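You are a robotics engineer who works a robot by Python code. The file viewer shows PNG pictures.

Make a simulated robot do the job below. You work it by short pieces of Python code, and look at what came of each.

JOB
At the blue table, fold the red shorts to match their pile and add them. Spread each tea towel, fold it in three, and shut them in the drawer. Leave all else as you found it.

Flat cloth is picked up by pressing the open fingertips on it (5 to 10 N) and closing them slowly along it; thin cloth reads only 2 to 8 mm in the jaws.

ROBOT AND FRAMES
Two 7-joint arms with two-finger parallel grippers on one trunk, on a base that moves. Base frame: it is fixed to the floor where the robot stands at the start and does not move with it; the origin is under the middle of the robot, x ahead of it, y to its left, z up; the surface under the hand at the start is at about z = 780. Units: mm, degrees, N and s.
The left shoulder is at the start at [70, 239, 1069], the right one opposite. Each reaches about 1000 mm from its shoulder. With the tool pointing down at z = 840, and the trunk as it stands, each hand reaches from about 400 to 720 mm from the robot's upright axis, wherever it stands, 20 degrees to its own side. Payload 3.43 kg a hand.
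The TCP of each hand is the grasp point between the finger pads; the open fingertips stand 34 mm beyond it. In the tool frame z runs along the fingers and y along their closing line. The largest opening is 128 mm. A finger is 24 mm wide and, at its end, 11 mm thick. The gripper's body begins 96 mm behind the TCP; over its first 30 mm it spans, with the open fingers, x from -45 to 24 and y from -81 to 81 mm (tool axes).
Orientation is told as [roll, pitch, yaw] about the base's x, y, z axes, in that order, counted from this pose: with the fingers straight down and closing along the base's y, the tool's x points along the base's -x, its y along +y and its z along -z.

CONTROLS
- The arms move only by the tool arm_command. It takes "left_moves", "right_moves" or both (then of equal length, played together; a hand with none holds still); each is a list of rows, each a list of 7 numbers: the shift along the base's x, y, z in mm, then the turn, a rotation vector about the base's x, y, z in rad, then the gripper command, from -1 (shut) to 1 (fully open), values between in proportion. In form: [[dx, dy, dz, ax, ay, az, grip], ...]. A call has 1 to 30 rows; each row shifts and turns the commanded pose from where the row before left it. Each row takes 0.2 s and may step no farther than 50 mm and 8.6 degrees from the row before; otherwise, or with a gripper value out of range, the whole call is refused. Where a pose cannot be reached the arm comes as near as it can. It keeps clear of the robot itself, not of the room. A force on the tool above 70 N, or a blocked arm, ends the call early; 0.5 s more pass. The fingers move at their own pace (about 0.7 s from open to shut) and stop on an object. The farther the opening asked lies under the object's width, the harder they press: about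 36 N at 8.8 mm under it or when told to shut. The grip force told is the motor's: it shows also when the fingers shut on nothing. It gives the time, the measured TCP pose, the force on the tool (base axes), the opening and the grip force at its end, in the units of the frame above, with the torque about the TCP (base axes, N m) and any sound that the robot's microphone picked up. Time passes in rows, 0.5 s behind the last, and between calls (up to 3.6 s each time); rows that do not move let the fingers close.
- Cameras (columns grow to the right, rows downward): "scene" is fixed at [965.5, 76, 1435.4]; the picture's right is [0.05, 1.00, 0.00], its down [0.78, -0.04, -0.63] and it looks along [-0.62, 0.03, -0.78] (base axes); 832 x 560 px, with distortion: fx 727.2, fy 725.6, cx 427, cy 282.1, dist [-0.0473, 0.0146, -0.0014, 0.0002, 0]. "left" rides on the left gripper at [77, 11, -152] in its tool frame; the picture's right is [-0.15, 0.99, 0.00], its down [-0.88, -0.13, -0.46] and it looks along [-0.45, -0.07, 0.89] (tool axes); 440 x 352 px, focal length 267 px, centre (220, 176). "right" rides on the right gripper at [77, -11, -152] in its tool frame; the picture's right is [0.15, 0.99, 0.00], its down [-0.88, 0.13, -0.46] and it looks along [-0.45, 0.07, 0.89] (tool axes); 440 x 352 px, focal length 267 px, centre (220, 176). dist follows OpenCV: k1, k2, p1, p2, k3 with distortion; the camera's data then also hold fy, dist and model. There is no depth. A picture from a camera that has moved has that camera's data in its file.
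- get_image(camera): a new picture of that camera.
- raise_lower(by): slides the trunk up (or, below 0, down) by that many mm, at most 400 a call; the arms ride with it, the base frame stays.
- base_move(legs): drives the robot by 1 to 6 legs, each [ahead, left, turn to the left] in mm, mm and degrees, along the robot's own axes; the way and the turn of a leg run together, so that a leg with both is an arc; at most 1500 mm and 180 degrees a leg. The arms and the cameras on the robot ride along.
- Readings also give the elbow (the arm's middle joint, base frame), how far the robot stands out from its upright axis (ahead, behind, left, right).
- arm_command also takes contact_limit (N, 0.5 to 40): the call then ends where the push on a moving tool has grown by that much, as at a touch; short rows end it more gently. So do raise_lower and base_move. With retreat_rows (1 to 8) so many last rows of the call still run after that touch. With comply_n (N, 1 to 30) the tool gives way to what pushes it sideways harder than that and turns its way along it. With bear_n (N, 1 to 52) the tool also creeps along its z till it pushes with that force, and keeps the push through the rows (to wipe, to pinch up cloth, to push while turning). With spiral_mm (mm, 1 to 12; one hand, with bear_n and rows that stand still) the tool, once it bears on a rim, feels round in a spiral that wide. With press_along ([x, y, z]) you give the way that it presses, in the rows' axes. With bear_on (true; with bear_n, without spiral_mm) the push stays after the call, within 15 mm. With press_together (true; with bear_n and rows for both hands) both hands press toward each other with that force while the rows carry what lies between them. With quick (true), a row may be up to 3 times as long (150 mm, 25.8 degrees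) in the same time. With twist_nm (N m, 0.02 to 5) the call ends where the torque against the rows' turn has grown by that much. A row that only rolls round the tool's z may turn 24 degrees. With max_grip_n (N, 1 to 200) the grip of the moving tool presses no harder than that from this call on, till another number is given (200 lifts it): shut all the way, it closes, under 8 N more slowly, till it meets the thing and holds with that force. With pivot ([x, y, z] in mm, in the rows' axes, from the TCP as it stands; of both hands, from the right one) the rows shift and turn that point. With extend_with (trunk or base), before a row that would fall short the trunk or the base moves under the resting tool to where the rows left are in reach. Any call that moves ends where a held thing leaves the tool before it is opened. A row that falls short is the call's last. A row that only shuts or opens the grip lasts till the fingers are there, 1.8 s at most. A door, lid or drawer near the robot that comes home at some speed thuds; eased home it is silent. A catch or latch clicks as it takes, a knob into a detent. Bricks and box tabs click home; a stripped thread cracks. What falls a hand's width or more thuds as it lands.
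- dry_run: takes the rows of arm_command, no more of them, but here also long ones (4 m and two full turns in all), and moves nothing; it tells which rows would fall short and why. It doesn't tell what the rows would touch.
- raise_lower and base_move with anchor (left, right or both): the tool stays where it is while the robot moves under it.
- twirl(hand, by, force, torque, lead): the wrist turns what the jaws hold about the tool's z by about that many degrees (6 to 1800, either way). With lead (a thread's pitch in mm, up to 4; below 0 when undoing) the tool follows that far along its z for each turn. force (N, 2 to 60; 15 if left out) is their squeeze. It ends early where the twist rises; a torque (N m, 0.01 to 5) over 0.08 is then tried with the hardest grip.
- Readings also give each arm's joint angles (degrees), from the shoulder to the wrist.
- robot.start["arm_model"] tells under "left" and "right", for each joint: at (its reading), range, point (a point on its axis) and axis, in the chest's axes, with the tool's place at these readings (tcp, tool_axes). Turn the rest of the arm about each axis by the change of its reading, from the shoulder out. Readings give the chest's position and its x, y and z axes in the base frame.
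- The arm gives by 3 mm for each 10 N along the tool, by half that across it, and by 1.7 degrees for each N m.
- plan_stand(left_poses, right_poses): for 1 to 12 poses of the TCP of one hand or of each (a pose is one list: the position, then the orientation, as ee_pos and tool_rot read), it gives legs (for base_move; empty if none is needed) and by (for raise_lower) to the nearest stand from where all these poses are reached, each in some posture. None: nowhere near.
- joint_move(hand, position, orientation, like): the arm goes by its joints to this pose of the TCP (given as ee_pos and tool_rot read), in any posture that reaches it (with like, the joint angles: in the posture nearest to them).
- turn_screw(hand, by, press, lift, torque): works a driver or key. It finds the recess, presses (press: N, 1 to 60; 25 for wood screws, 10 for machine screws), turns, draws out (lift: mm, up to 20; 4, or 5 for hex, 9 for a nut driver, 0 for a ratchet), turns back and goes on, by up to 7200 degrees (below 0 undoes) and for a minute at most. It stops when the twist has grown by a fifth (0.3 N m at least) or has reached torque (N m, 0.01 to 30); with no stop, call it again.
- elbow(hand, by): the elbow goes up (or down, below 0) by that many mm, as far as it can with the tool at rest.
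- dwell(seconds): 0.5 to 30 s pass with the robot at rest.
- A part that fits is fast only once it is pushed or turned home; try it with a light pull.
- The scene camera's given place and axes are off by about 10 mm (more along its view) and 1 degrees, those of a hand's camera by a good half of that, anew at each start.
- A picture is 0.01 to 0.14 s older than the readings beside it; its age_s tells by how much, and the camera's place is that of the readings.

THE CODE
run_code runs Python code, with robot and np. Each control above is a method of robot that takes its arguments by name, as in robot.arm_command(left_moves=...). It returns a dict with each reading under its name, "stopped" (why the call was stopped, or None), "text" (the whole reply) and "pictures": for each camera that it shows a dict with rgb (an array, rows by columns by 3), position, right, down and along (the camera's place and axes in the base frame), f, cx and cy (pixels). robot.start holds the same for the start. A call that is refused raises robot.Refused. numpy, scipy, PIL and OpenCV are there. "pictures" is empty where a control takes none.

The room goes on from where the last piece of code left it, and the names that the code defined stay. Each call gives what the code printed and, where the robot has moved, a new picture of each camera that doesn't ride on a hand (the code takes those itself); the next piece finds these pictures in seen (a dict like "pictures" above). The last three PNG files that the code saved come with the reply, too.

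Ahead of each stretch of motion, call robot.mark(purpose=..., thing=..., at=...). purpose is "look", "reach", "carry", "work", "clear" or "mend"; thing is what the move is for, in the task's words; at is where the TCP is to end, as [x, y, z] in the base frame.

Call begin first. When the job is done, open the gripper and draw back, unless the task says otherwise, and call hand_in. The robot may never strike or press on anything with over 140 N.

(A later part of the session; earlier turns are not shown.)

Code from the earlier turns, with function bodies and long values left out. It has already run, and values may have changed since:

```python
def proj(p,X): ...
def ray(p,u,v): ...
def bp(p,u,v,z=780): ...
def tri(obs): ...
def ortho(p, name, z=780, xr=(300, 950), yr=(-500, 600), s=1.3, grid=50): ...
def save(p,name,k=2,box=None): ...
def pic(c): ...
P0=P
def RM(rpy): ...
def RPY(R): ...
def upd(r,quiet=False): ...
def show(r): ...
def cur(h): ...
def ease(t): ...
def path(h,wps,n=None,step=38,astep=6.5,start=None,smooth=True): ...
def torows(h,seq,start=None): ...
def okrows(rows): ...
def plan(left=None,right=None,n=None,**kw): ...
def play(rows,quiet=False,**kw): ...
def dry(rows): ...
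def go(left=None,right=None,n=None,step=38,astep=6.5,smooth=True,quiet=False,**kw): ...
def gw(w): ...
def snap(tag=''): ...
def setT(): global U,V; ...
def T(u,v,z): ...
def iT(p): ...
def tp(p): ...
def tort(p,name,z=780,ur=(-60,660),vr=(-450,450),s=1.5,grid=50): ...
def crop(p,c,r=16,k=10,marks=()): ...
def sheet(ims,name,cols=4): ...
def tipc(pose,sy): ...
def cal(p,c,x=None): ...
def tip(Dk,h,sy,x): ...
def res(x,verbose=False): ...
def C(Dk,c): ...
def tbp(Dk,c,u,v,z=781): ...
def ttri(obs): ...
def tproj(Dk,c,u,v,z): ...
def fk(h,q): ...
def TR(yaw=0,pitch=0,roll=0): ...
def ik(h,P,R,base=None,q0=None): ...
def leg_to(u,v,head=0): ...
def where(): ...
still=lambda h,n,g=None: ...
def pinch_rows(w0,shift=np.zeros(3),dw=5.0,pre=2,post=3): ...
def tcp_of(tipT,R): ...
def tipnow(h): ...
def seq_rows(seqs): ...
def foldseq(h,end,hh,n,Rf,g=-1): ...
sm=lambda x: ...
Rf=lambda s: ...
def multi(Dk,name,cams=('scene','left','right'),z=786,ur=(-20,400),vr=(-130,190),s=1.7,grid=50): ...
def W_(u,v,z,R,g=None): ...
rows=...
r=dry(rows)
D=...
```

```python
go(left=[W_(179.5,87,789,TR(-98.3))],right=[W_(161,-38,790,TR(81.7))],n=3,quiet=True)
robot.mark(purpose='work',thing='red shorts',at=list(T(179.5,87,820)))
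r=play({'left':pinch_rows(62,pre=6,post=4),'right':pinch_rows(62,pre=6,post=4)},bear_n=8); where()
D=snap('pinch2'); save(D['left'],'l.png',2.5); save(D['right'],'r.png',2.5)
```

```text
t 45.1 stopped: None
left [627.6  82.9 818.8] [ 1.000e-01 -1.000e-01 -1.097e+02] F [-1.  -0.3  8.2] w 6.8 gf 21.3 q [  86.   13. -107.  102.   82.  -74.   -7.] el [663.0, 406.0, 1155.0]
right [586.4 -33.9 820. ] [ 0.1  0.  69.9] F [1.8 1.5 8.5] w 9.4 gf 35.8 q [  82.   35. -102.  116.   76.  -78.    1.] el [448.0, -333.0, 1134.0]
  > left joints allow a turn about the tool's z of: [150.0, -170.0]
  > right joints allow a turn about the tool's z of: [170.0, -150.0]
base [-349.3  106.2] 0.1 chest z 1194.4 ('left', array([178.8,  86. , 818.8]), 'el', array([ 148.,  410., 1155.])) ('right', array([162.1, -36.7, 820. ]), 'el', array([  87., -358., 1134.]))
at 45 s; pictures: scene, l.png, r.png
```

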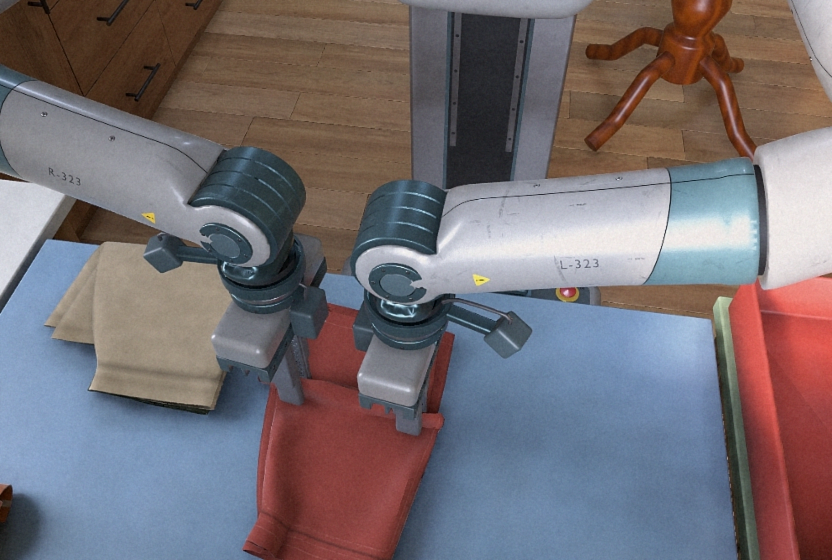

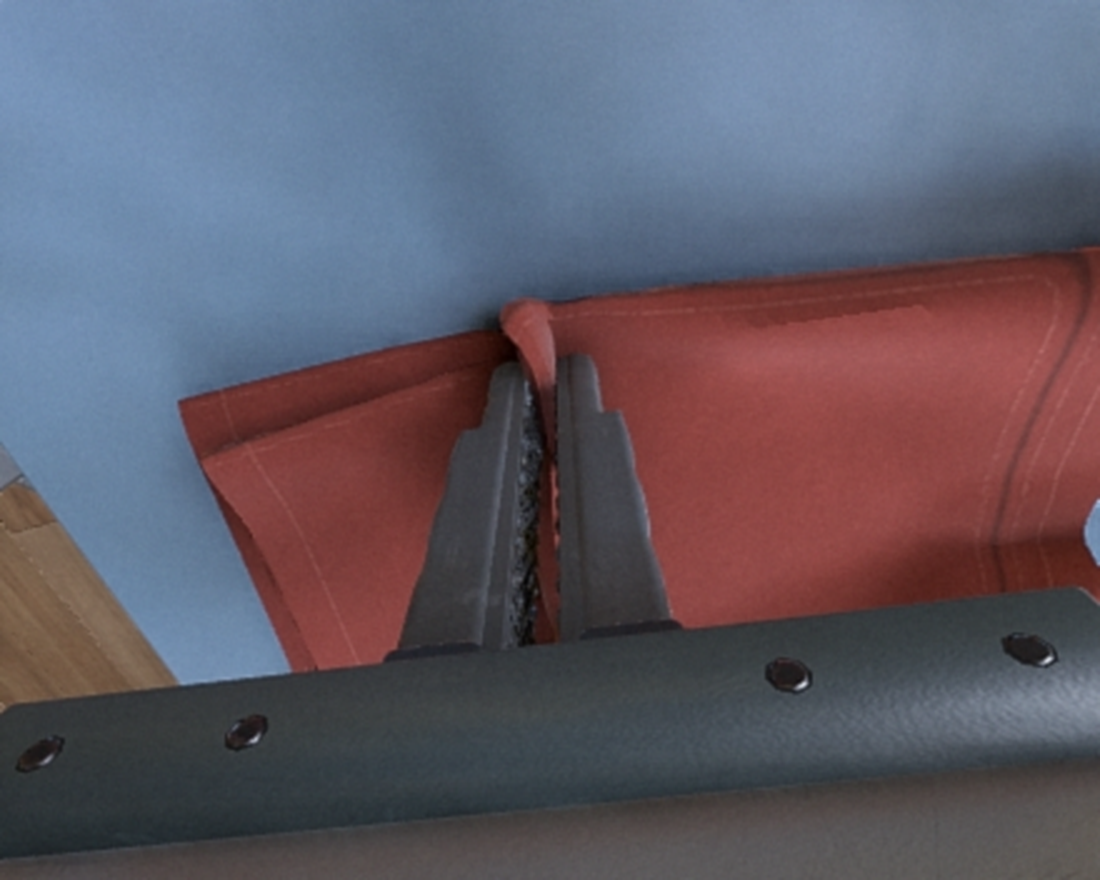

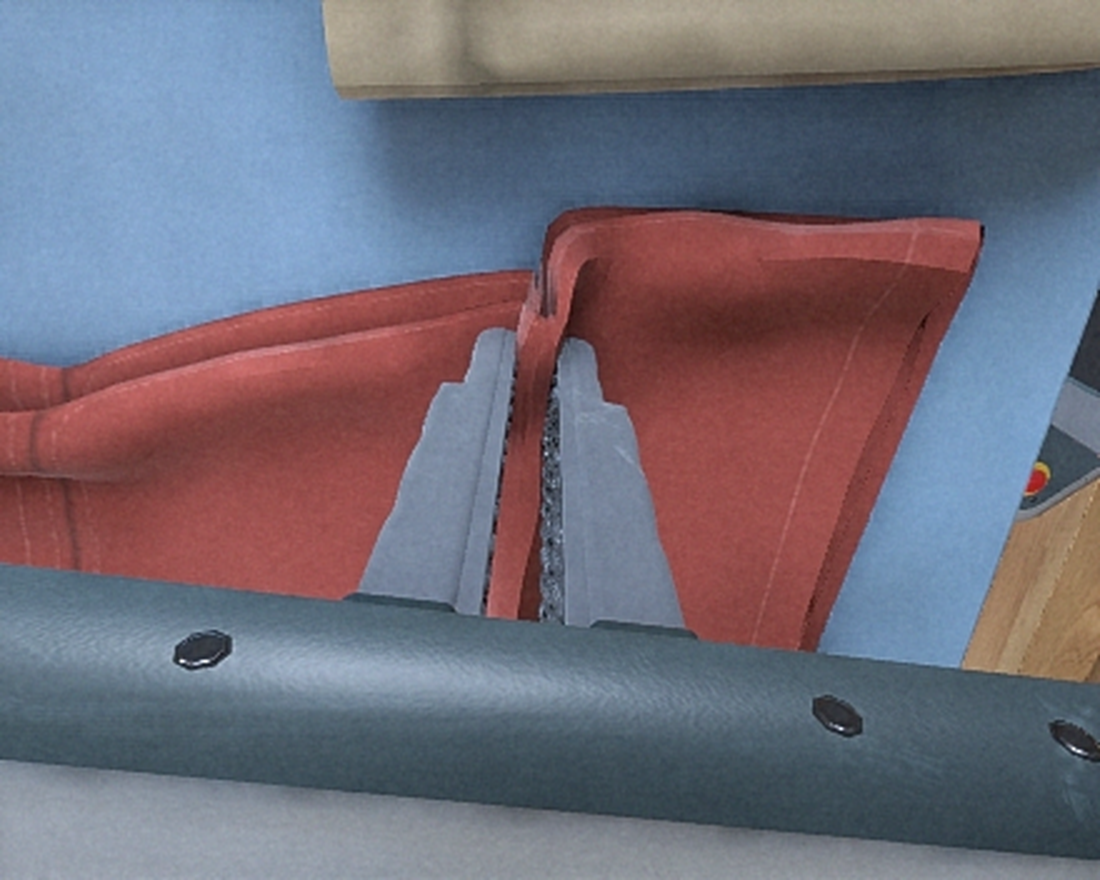

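```python
robot.mark(purpose='carry',thing='red shorts',at=list(T(35,-140,840)))
upd(robot.raise_lower(by=160)); where()
D=snap('lift2'); save(D['left'],'l.png',2.5); save(D['right'],'r.png',2.5)
```

```text
t 47.7 stopped: None
left [628.5  82.9 974.6] [ 1.000e-01 -1.000e-01 -1.097e+02] F [-0.2 -1.8 -0.9] w 6.6 gf 21.0 q [  86.   13. -107.  102.   81.  -74.   -7.] el [663.0, 406.0, 1312.0]
right [586.1 -34.7 976. ] [ 0.3  0.2 69.9] F [1.3 2.3 0.5] w 9.0 gf 35.2 q [  81.   35. -102.  116.   76.  -78.    2.] el [447.0, -333.0, 1292.0]
base [-349.3  106.2] 0.1 chest z 1354.1 ('left', array([179.7,  86.2, 974.6]), 'el', array([ 148.,  410., 1312.])) ('right', array([162. , -37.6, 976. ]), 'el', array([  86., -358., 1292.]))
at 48 s; pictures: scene, l.png, r.png
```

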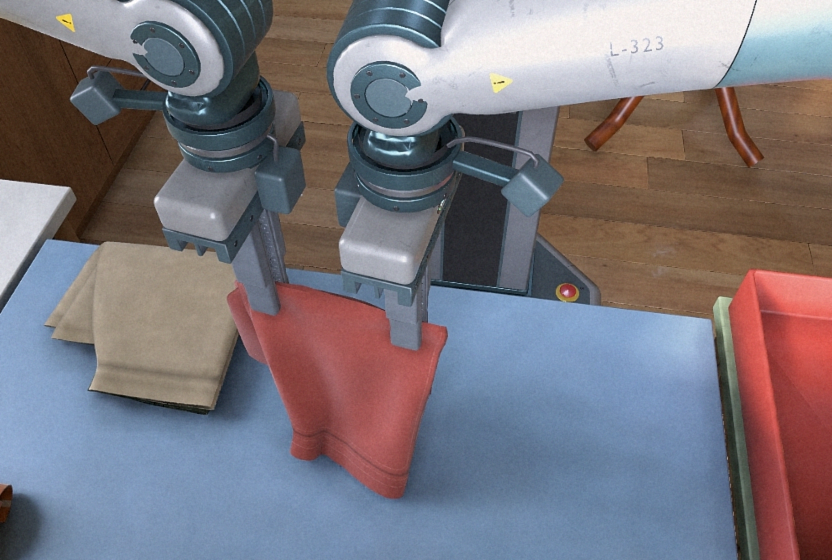

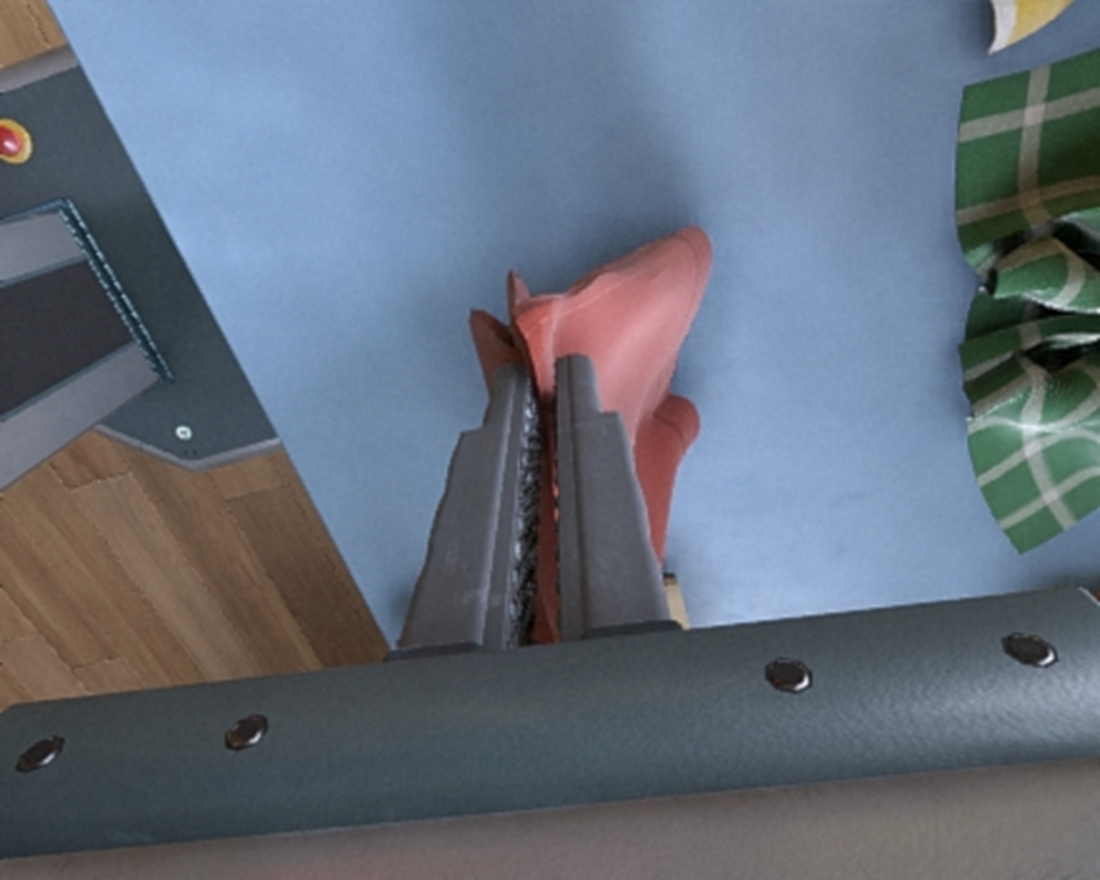

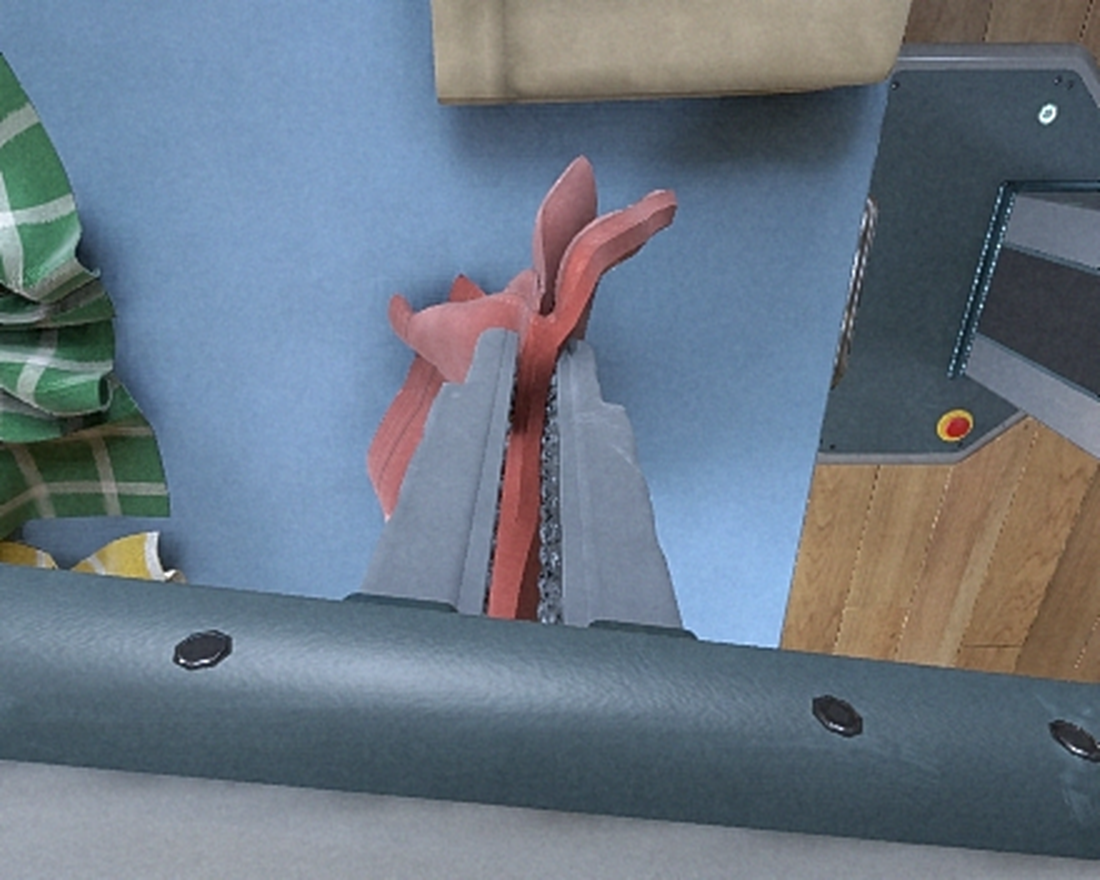

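```python
def pairW(lst,vl=-146,vr=-271,g=-1):
    return dict(left=[W_(u,vl+dv,z,TR(-90+dy,t),g) for u,z,t,dv,dy in lst],right=[W_(u,vr+dv,z,TR(90+dy,t),g) for u,z,t,dv,dy in lst])
A=dict(left=[W_(197,15,1000,TR(-95,5),-1),W_(208,-146,1002,TR(-90,15),-1)],right=[W_(186,-109.5,1000,TR(85,5),-1),W_(208,-271,1002,TR(90,15),-1)])
LAY=[(190,965,25,0,0),(140,912,42,0,0),(85,862,58,0,0),(38,826,65,0,0)]
Bp=pairW(LAY)
dry(plan(left=A['left']+Bp['left'],right=A['right']+Bp['right'],n=24))
rows=plan(**A,step=26); r=dry(rows)
if 'every row' in r['text']:
    play(rows); where()
    D=snap('overpile'); save(D['left'],'l.png',2.5); save(D['right'],'r.png',2.5)
```

```text
24 rows: left hand would fall short: row 18, 19, 20, 21, 22, 23, 24 (row 18: the arm would meet the robot's body; short by 11.0 mm and 2.0 degrees; no clear posture reaches the last pose from here; it does with the base -71.0 mm ahead and -71.0 to the left; it does with the tool turned by [-12.0, 3.0, -27.0] degrees about the base axes; with extend_with the robot looks for a place from which the rows are in reach)
10 rows: every row is in reach
t 53.3 stopped: None
left [ 600.7 -148.6 1035.5] [ 1.48e+01  1.00e-01 -1.02e+02] F [-0.1 -1.7 -1.2] w 6.5 gf 19.9 q [  90.  -17. -104.   77.   78.  -78.    7.] el [595.0, 192.0, 1344.0]
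right [ 575.3 -271.2 1035.4] [-15.1  -0.4  78.3] F [ 1.1  2.6 -0.6] w 8.8 gf 34.2 q [  88.   68. -102.  121.   69.  -70.  -32.] el [248.0, -457.0, 1339.0]
  > left joints allow a turn about the tool's z of: [150.0, -170.0]
  > right joints allow a turn about the tool's z of: [170.0, -140.0]
base [-349.3  106.2] 0.1 chest z 1352.0 ('left', array([ 199.4, -146.1, 1035.5]), 'el', array([ 125.,  186., 1344.])) ('right', array([ 199.4, -271.3, 1035.4]), 'el', array([ -83., -520., 1339.]))
at 53 s; pictures: scene, l.png, r.png
```

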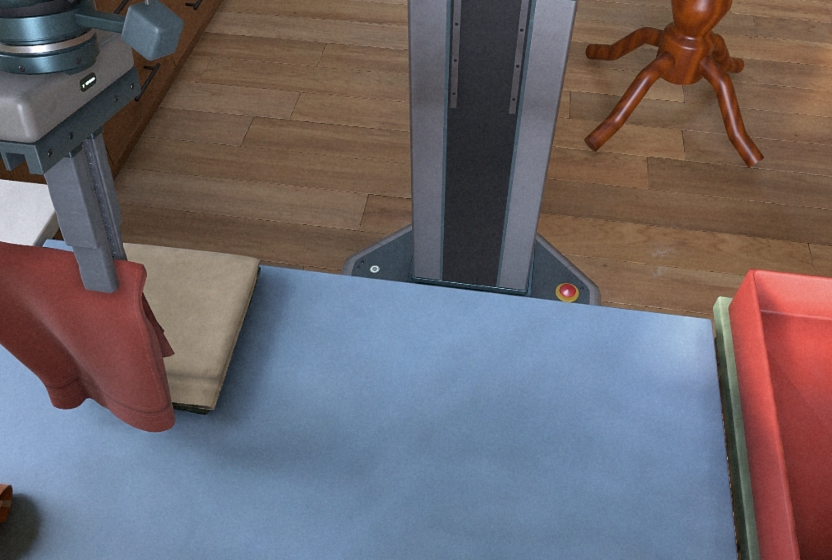

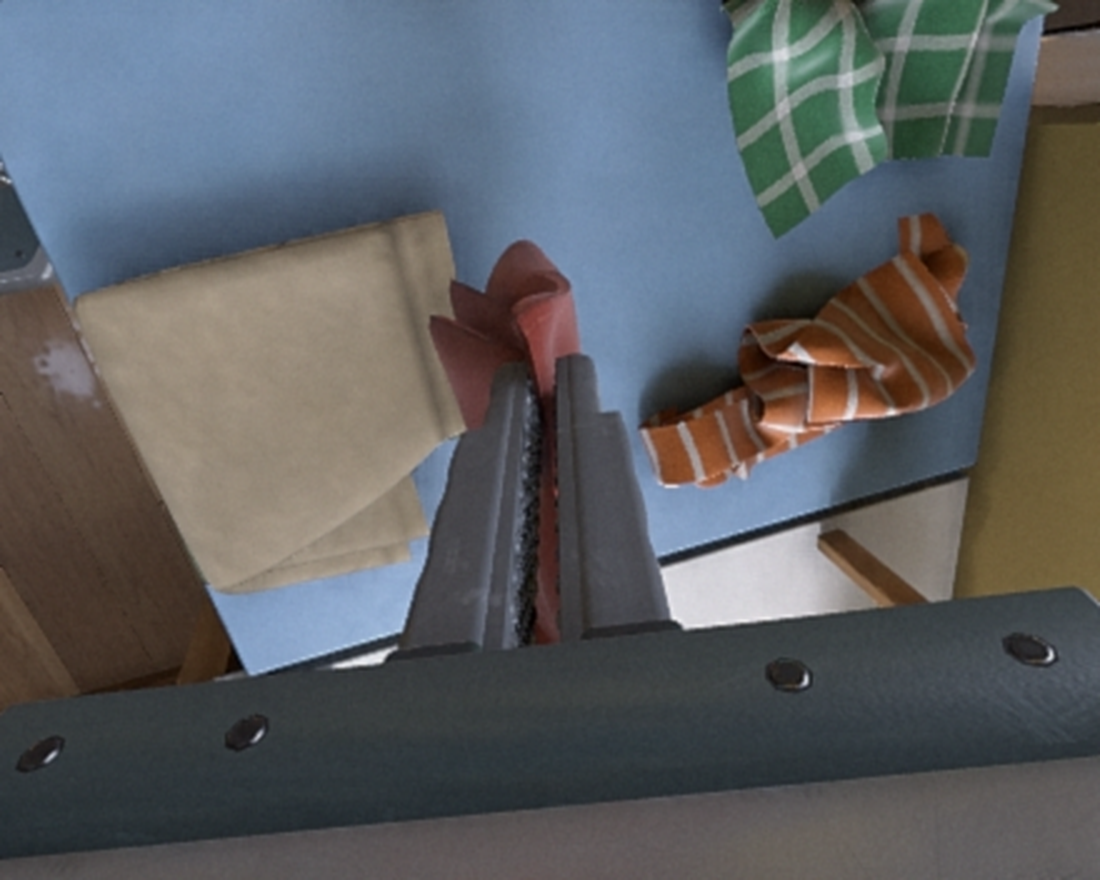

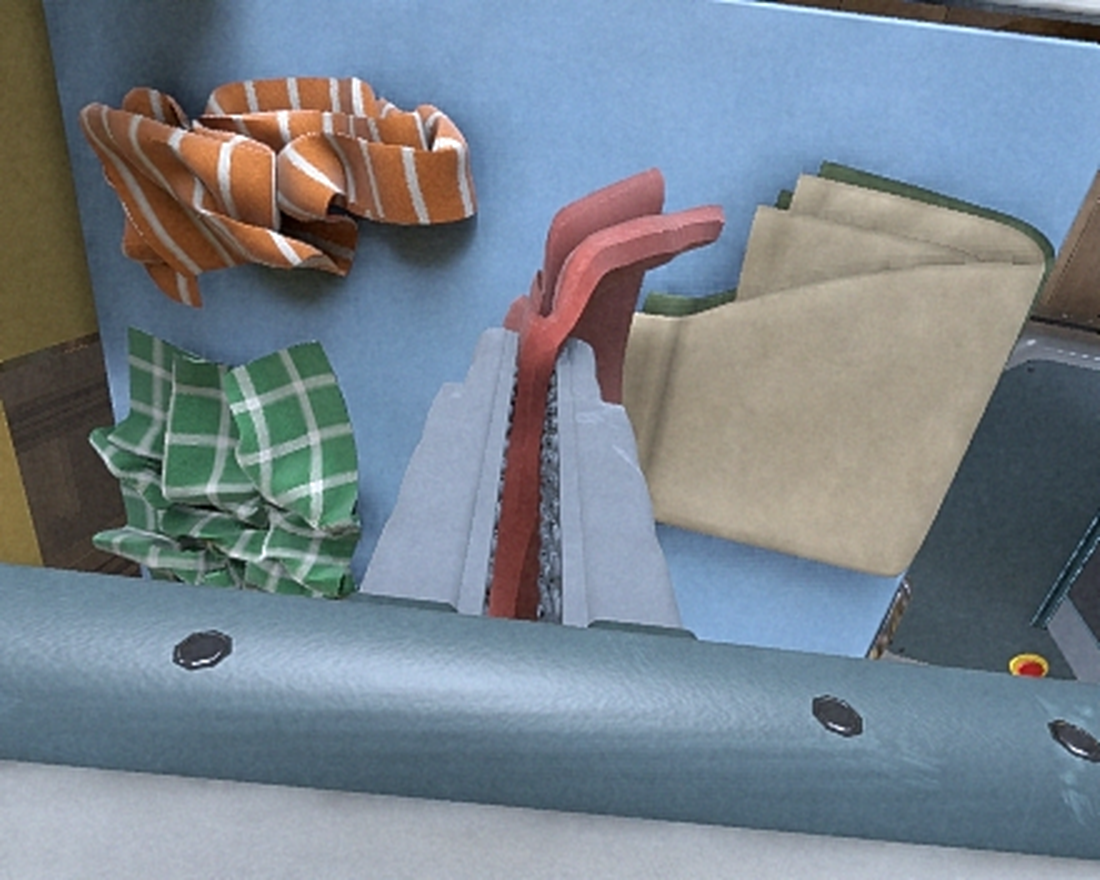

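```python
Dov=D
def poses(ws): return [[*map(float,w[0]),*map(float,RPY(w[1]))] for w in ws]
for lay in (LAY,[(190,965,22,0,0),(140,912,35,0,0),(85,862,45,0,0),(38,826,50,0,0)]):
    Bp=pairW([(208,1002,15,0,0)]+lay+[(0,845,lay[-1][2],0,0)])
    print(robot.plan_stand(left_poses=poses(Bp['left']),right_poses=poses(Bp['right']))['text'])
for t in(20,30,40):
    dry(plan(**pairW([(140,912,(t+15)/2,0,0),(38,826,t,0,0)]),n=10))
print(tbp(P0,'scene',73,188,780),tbp(P0,'scene',73,188,800))
print('waist edge',ttri([(D,'scene',160,431),(D,'left',209,97)]))
```

```text
legs: [[-75.0, -150.0, 0.0], [0.0, 0.0, -15.0]]
by: 0.0
legs: [[-75.0, -75.0, 0.0], [0.0, 0.0, -15.0]]
by: 100.0
10 rows: every row is in reach
10 rows: left hand would fall short: row 9, 10 (row 9: the arm would meet the robot's body; short by 11.0 mm and 1.0 degrees; no clear posture reaches the last pose from here; it does with the base -100.0 mm ahead and 0.0 to the left; it does with the tool turned by [-11.0, -9.0, -5.0] degrees about the base axes; with extend_with the robot looks for a place from which the rows are in reach)
10 rows: left hand would fall short: row 8, 9, 10 (row 8: the arm would meet the robot's body; short by 8.0 mm and 1.0 degrees; no clear posture reaches the last pose from here; it does with the base -100.0 mm ahead and 0.0 to the left; it does with the tool turned by [-11.0, 2.0, -10.0] degrees about the base axes; with extend_with the robot looks for a place from which the rows are in reach)
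[ -87.2 -404.3  780. ] [ -69.1 -387.6  800. ]
waist edge (array([ 245. , -135.7,  825.5]), [array([ 5.8, -0.8]), array([2.3, 3.2])])
at 56 s; pictures: scene
```

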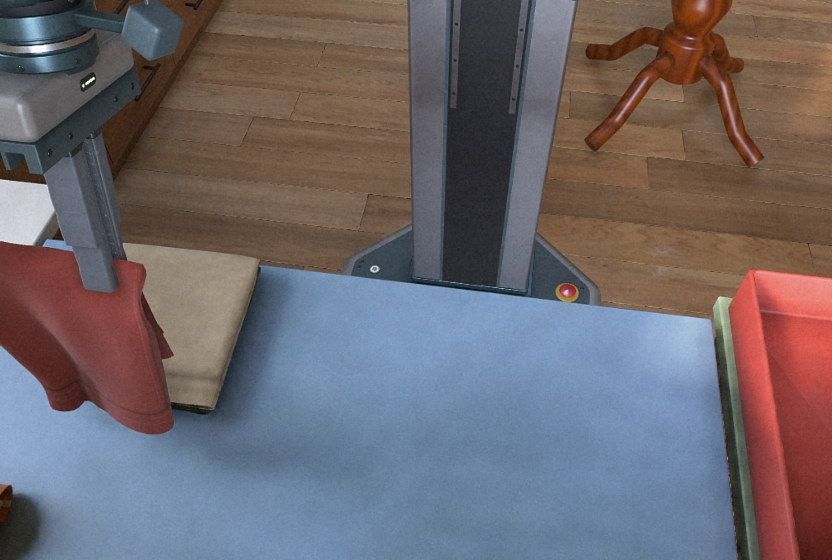

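```python
lg=leg_to(-420,-50,-10); print(lg)
upd(robot.base_move(legs=[lg],anchor='both')); where()
LAY=[(200,968,25,0,0),(155,912,42,0,0),(105,865,58,0,0),(38,828,65,0,0)]
dry(plan(**pairW(LAY+[(0,845,65,0,0)]),n=16))
D=snap('overpile2'); save(D['left'],'l.png',2.5); save(D['right'],'r.png',2.5)
```

```text
[-57.04409141769515, -161.9777549363415, -10.1]
t 59.9 stopped: None
left [ 601.4 -147.8 1035.5] [ 1.450e+01  1.000e-01 -1.021e+02] F [-0.3 -2.2 -1.4] w 6.5 gf 20.5 q [  92.   16. -107.  100.   74.  -75.    8.] el [593.0, 186.0, 1365.0]
right [ 575.9 -270.2 1035. ] [-15.   -0.3  78.1] F [ 0.5  1.9 -0.1] w 8.8 gf 34.5 q [ 86.  30. -99. 103.  70. -74. -23.] el [281.0, -497.0, 1328.0]
base [-416.   -54.4] -10.3 chest z 1356.1 ('left', array([ 199.9, -145.2, 1035.5]), 'el', array([ 124.,  180., 1365.])) ('right', array([ 199.8, -270.2, 1035. ]), 'el', array([ -43., -552., 1328.]))
16 rows: every row is in reach
at 60 s; pictures: scene, l.png, r.png
```

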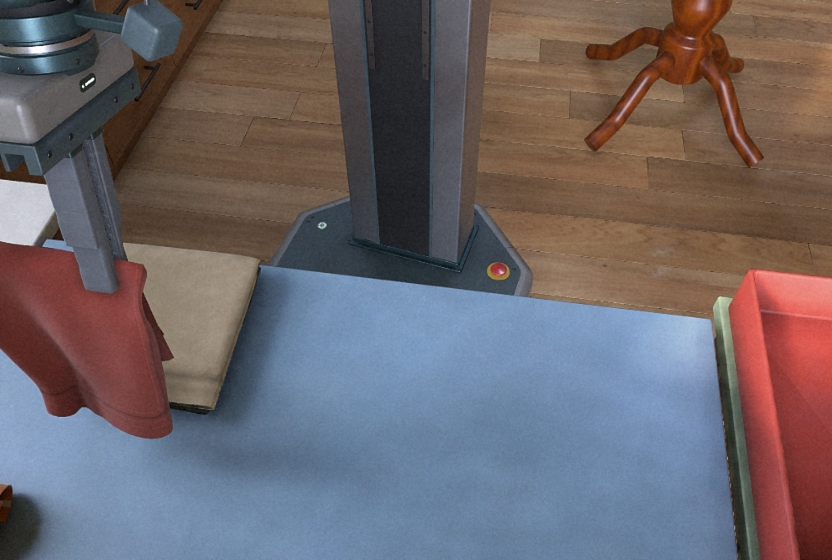

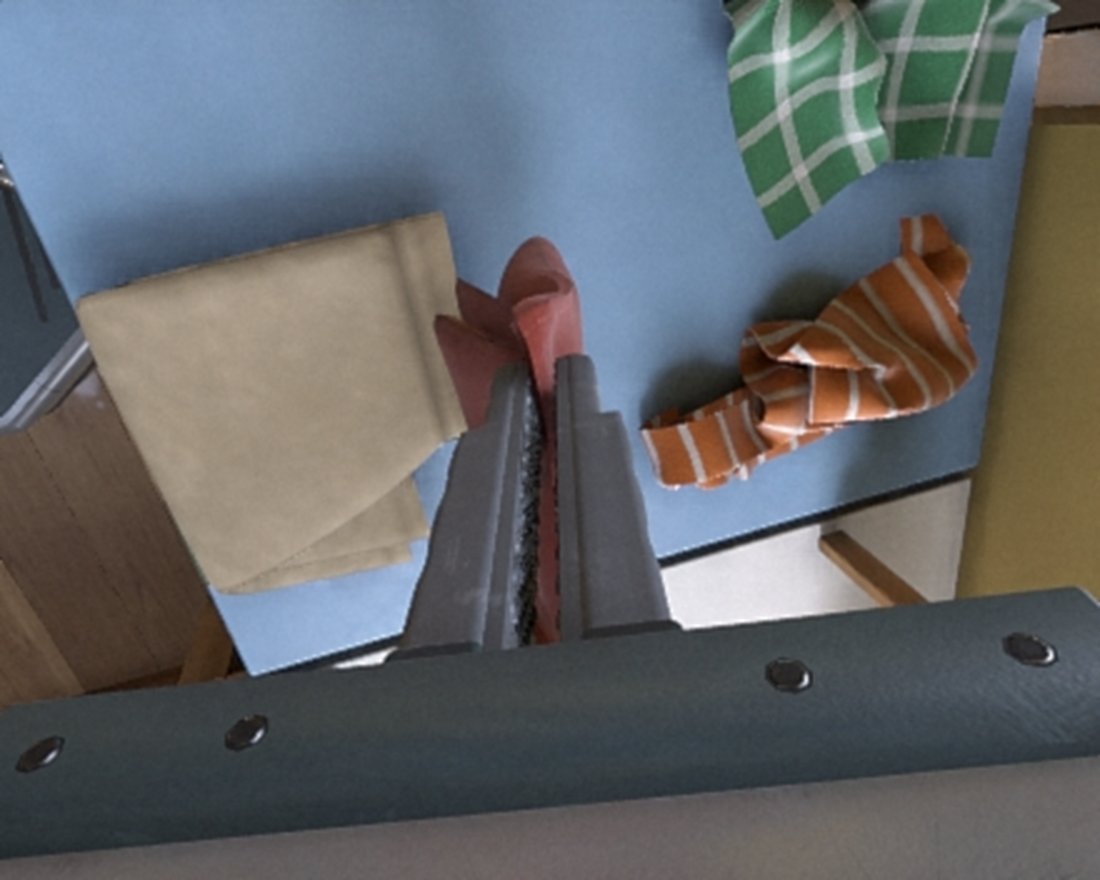

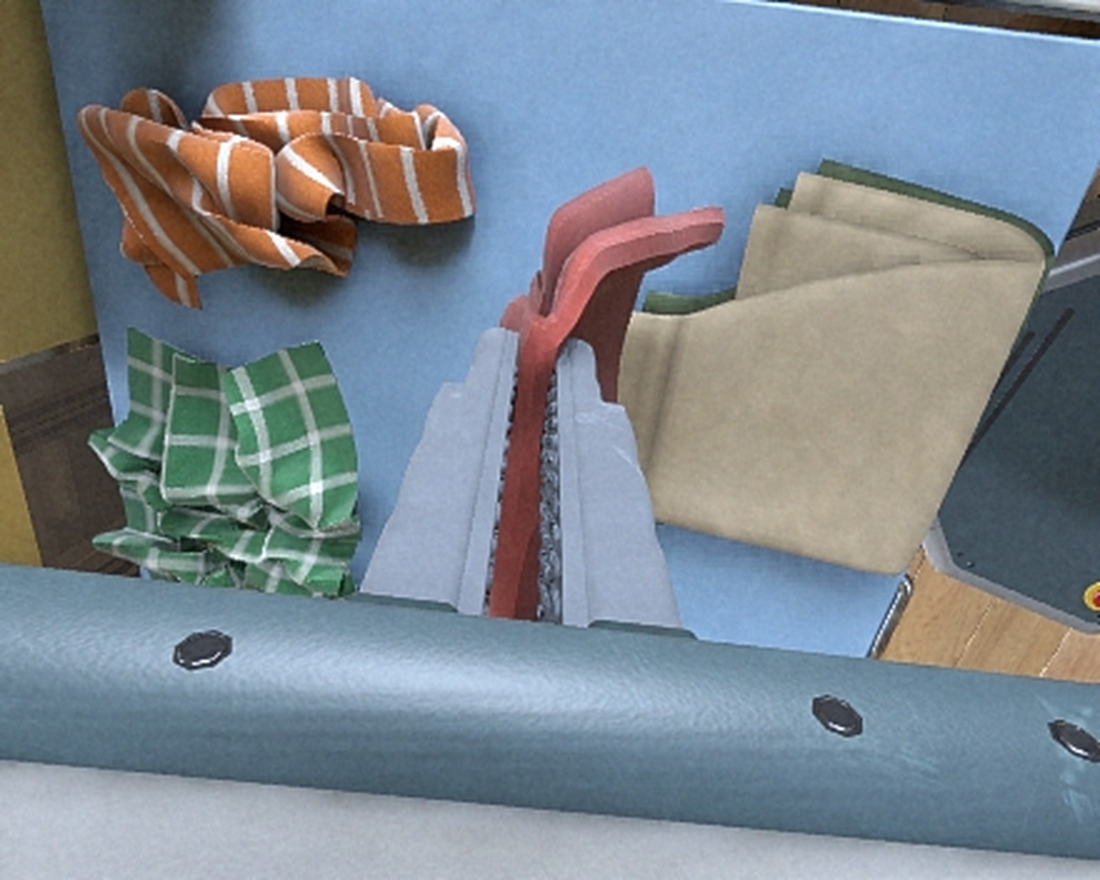

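```python
go(**pairW([(192,968,27,0,0),(148,915,44,0,0)]),n=9); where()
D=snap('lay1'); save(D['left'],'l.png',2.5); save(D['right'],'r.png',2.5)
```

```text
t 64.1 stopped: None
left [ 526.9 -133.   940.5] [  43.8    0.  -102. ] F [ 1.  -2.8 -1.9] w 6.2 gf 19.5 q [  81.    5. -124.  114.   32.  -93.   44.] el [567.0, 119.0, 1275.0]
right [ 501.6 -255.3  940. ] [-44.1  -0.2  78.4] F [ 1.9  2.2 -0.8] w 8.1 gf 31.3 q [  68.   37. -108.  124.   11.  -76.    6.] el [213.0, -519.0, 1211.0]
  > left joints allow a turn about the tool's z of: [150.0, -170.0]
  > right joints allow a turn about the tool's z of: [170.0, -150.0]
base [-415.9  -54.4] -10.3 chest z 1356.9 ('left', array([ 124. , -145.8,  940.5]), 'el', array([ 112.,  109., 1275.])) ('right', array([ 124. , -270.7,  940. ]), 'el', array([-105., -587., 1211.]))
at 64 s; pictures: scene, l.png, r.png
```

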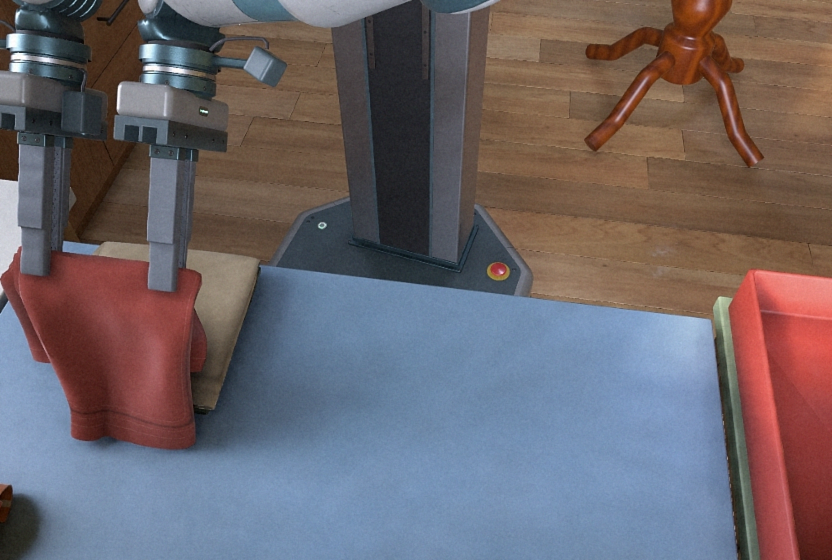

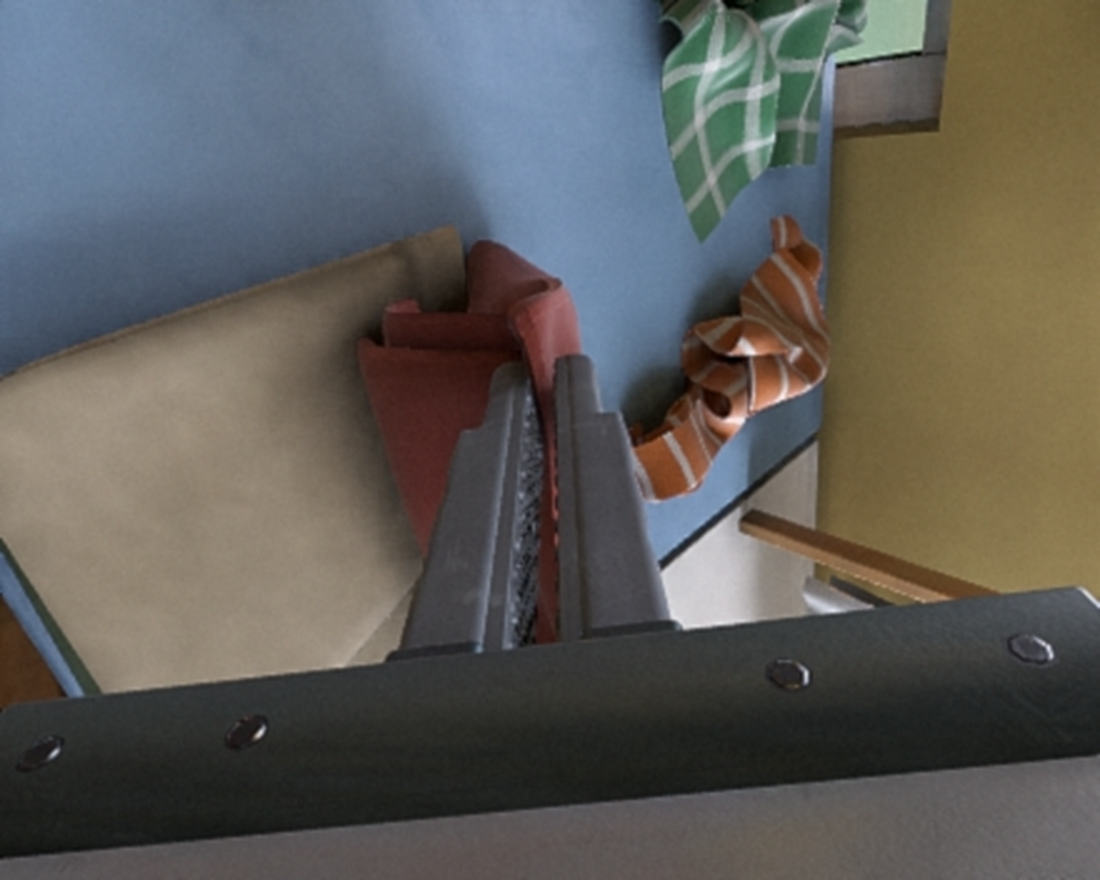

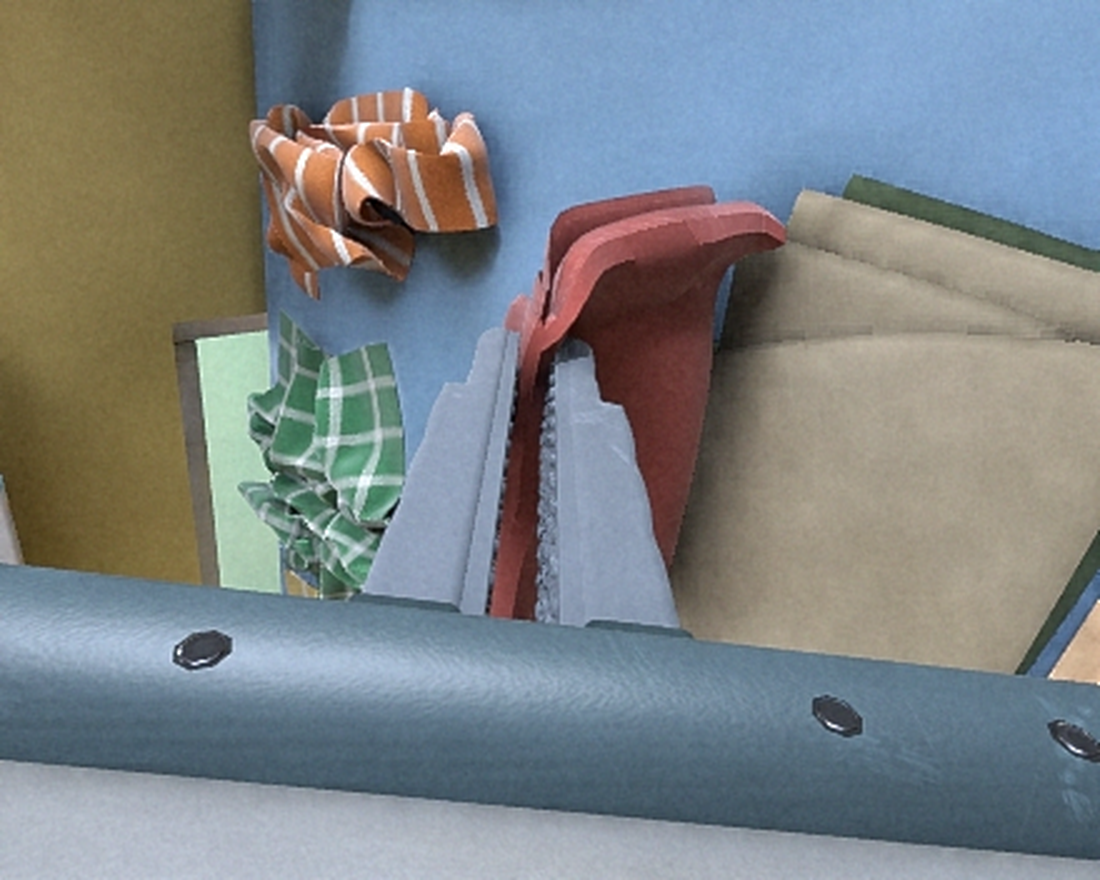

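```python
go(**pairW([(118,892,53,0,0),(80,858,61,0,0),(48,833,65,0,0)]),n=10); where()
D=snap('lay2'); save(D['left'],'l.png',2.5); save(D['right'],'r.png',2.5); multi(D,'a.png',z=815,ur=(-40,300),vr=(-380,-60),s=1.7)
```

```text
t 66.7 stopped: None
left [ 422.  -110.6  846.6] [  65.3   -0.3 -101.4] F [ 1.7 -4.7 -2.3] w 6.2 gf 19.7 q [  65.  -15. -147.  104.   22. -116.   69.] el [458.0, 12.0, 1162.0]
right [ 397.2 -233.6  847.1] [-65.    0.1  78.4] F [ 1.6  1.8 -1.1] w 7.4 gf 28.9 q [  45.   37. -118.  119.  -38.  -85.   20.] el [132.0, -489.0, 1093.0]
  > left joints allow a turn about the tool's z of: [150.0, -100.0]
  > right joints allow a turn about the tool's z of: [170.0, -150.0]
base [-415.9  -54.4] -10.3 chest z 1357.0 ('left', array([  16.7, -145.2,  846.6]), 'el', array([  27.,  -18., 1162.])) ('right', array([  17.4, -270.6,  847.1]), 'el', array([-191., -575., 1093.]))
at 67 s; pictures: scene, l.png, r.png, a.png
```

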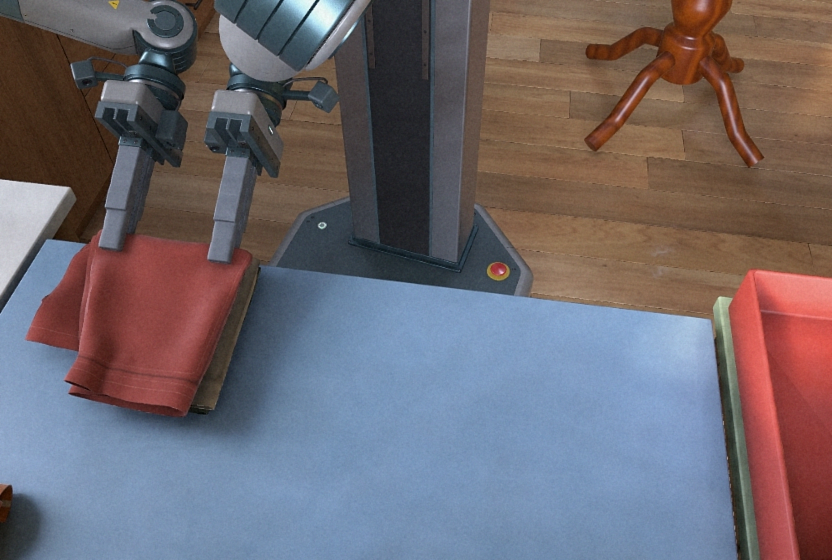

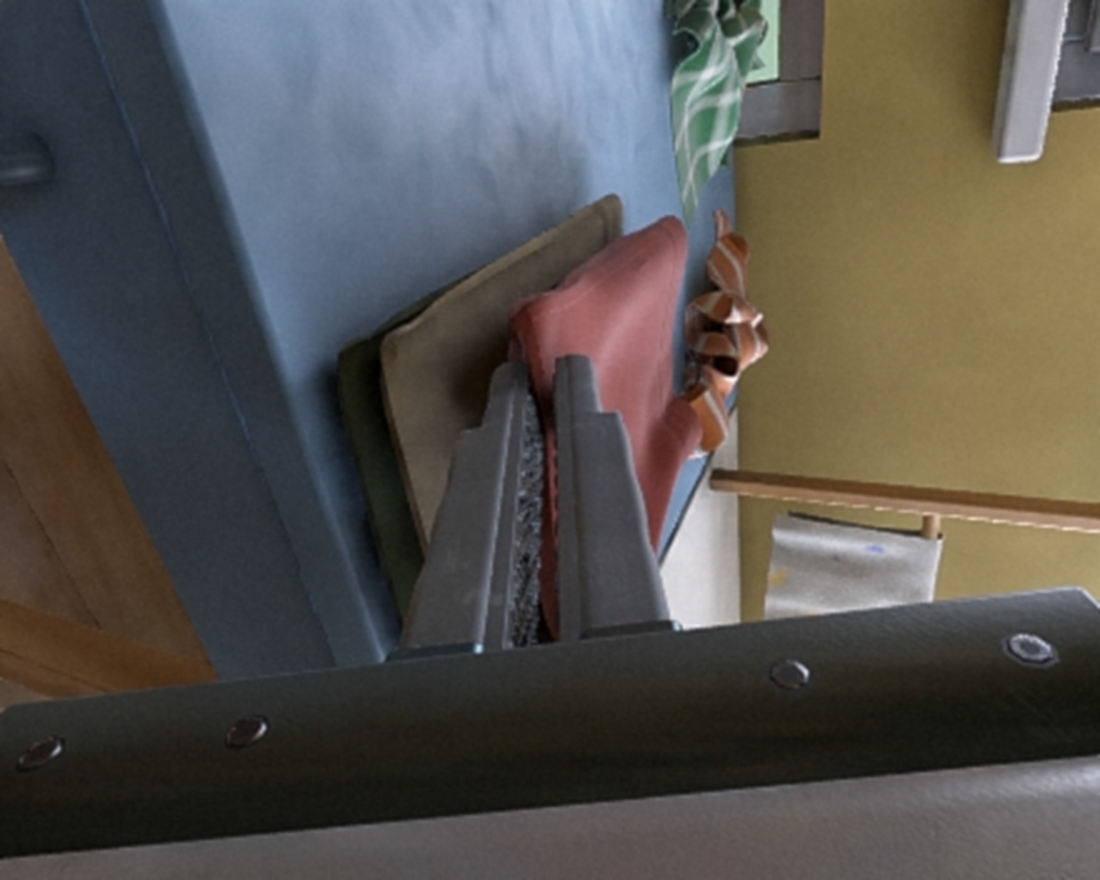

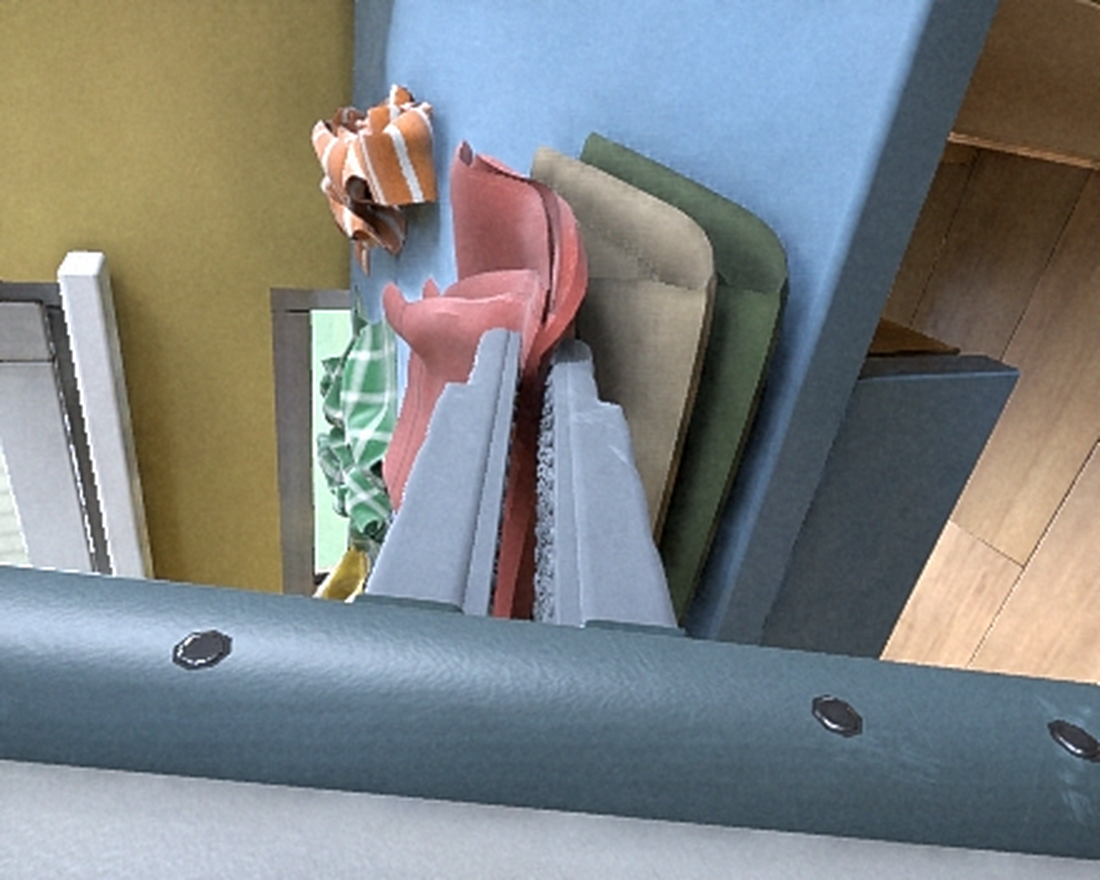

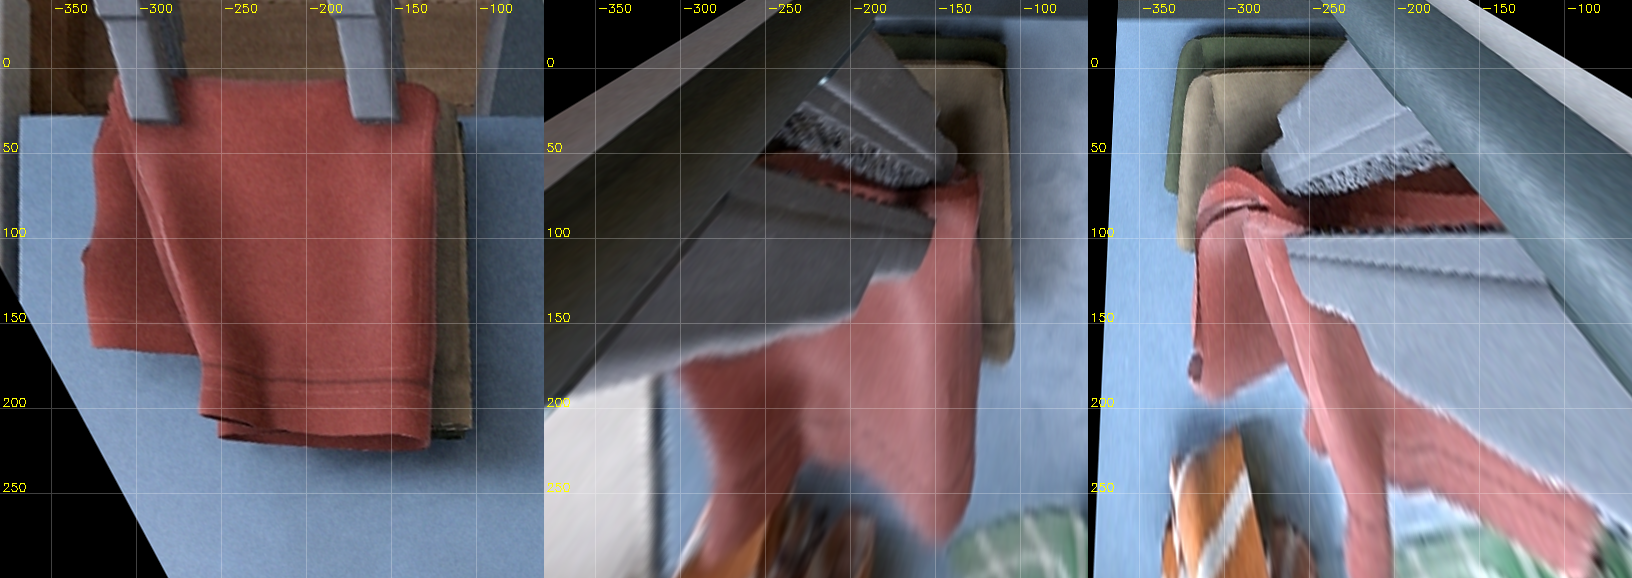

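```python
go(**pairW([(33,829,65,5,0)]),n=4,quiet=True)
robot.mark(purpose='clear',thing='red shorts',at=list(T(-50,-141,880)))
W=pairW([(32,831,65,5,0)],g=gw(22)); go(**W,n=2,quiet=True)
W=pairW([(-5,843,63,5,0),(-22,875,52,5,0)],g=gw(24)); go(**W,n=6); where()
D=snap('laid'); save(D['left'],'l.png',2.5); save(D['right'],'r.png',2.5); multi(D,'a.png',z=820,ur=(-40,300),vr=(-380,-60),s=1.7)
```

```text
t 70.0 stopped: None
left [ 412.4 -108.4  845.1] [  63.8    0.2 -101.5] F [ 2.1 -2.1 -2.7] w 22.4 gf 0.0 q [  65.  -15. -146.  105.   23. -116.   69.] el [457.0, 12.0, 1159.0]
right [ 369.  -223.8  848.1] [-64.2   0.   78.3] F [ 1.8  0.2 -1.8] w 22.4 gf 0.1 q [  42.   38. -118.  122.  -40.  -88.   19.] el [117.0, -487.0, 1084.0]
  > left hand out of reach, approached as far as the arm can: row 1 (row 1: joint 3, 6 at its end (1 is at the shoulder); short by 14.0 mm and 0.0 degrees)
  > left joints allow a turn about the tool's z of: [240.0, -100.0]
  > right joints allow a turn about the tool's z of: [160.0, -140.0]
base [-415.9  -54.4] -10.3 chest z 1357.0 ('left', array([   6.9, -144.9,  845.1]), 'el', array([  26.,  -18., 1159.])) ('right', array([ -12.2, -266.8,  848.1]), 'el', array([-206., -576., 1084.]))
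at 70 s; pictures: scene, l.png, r.png, a.png
```

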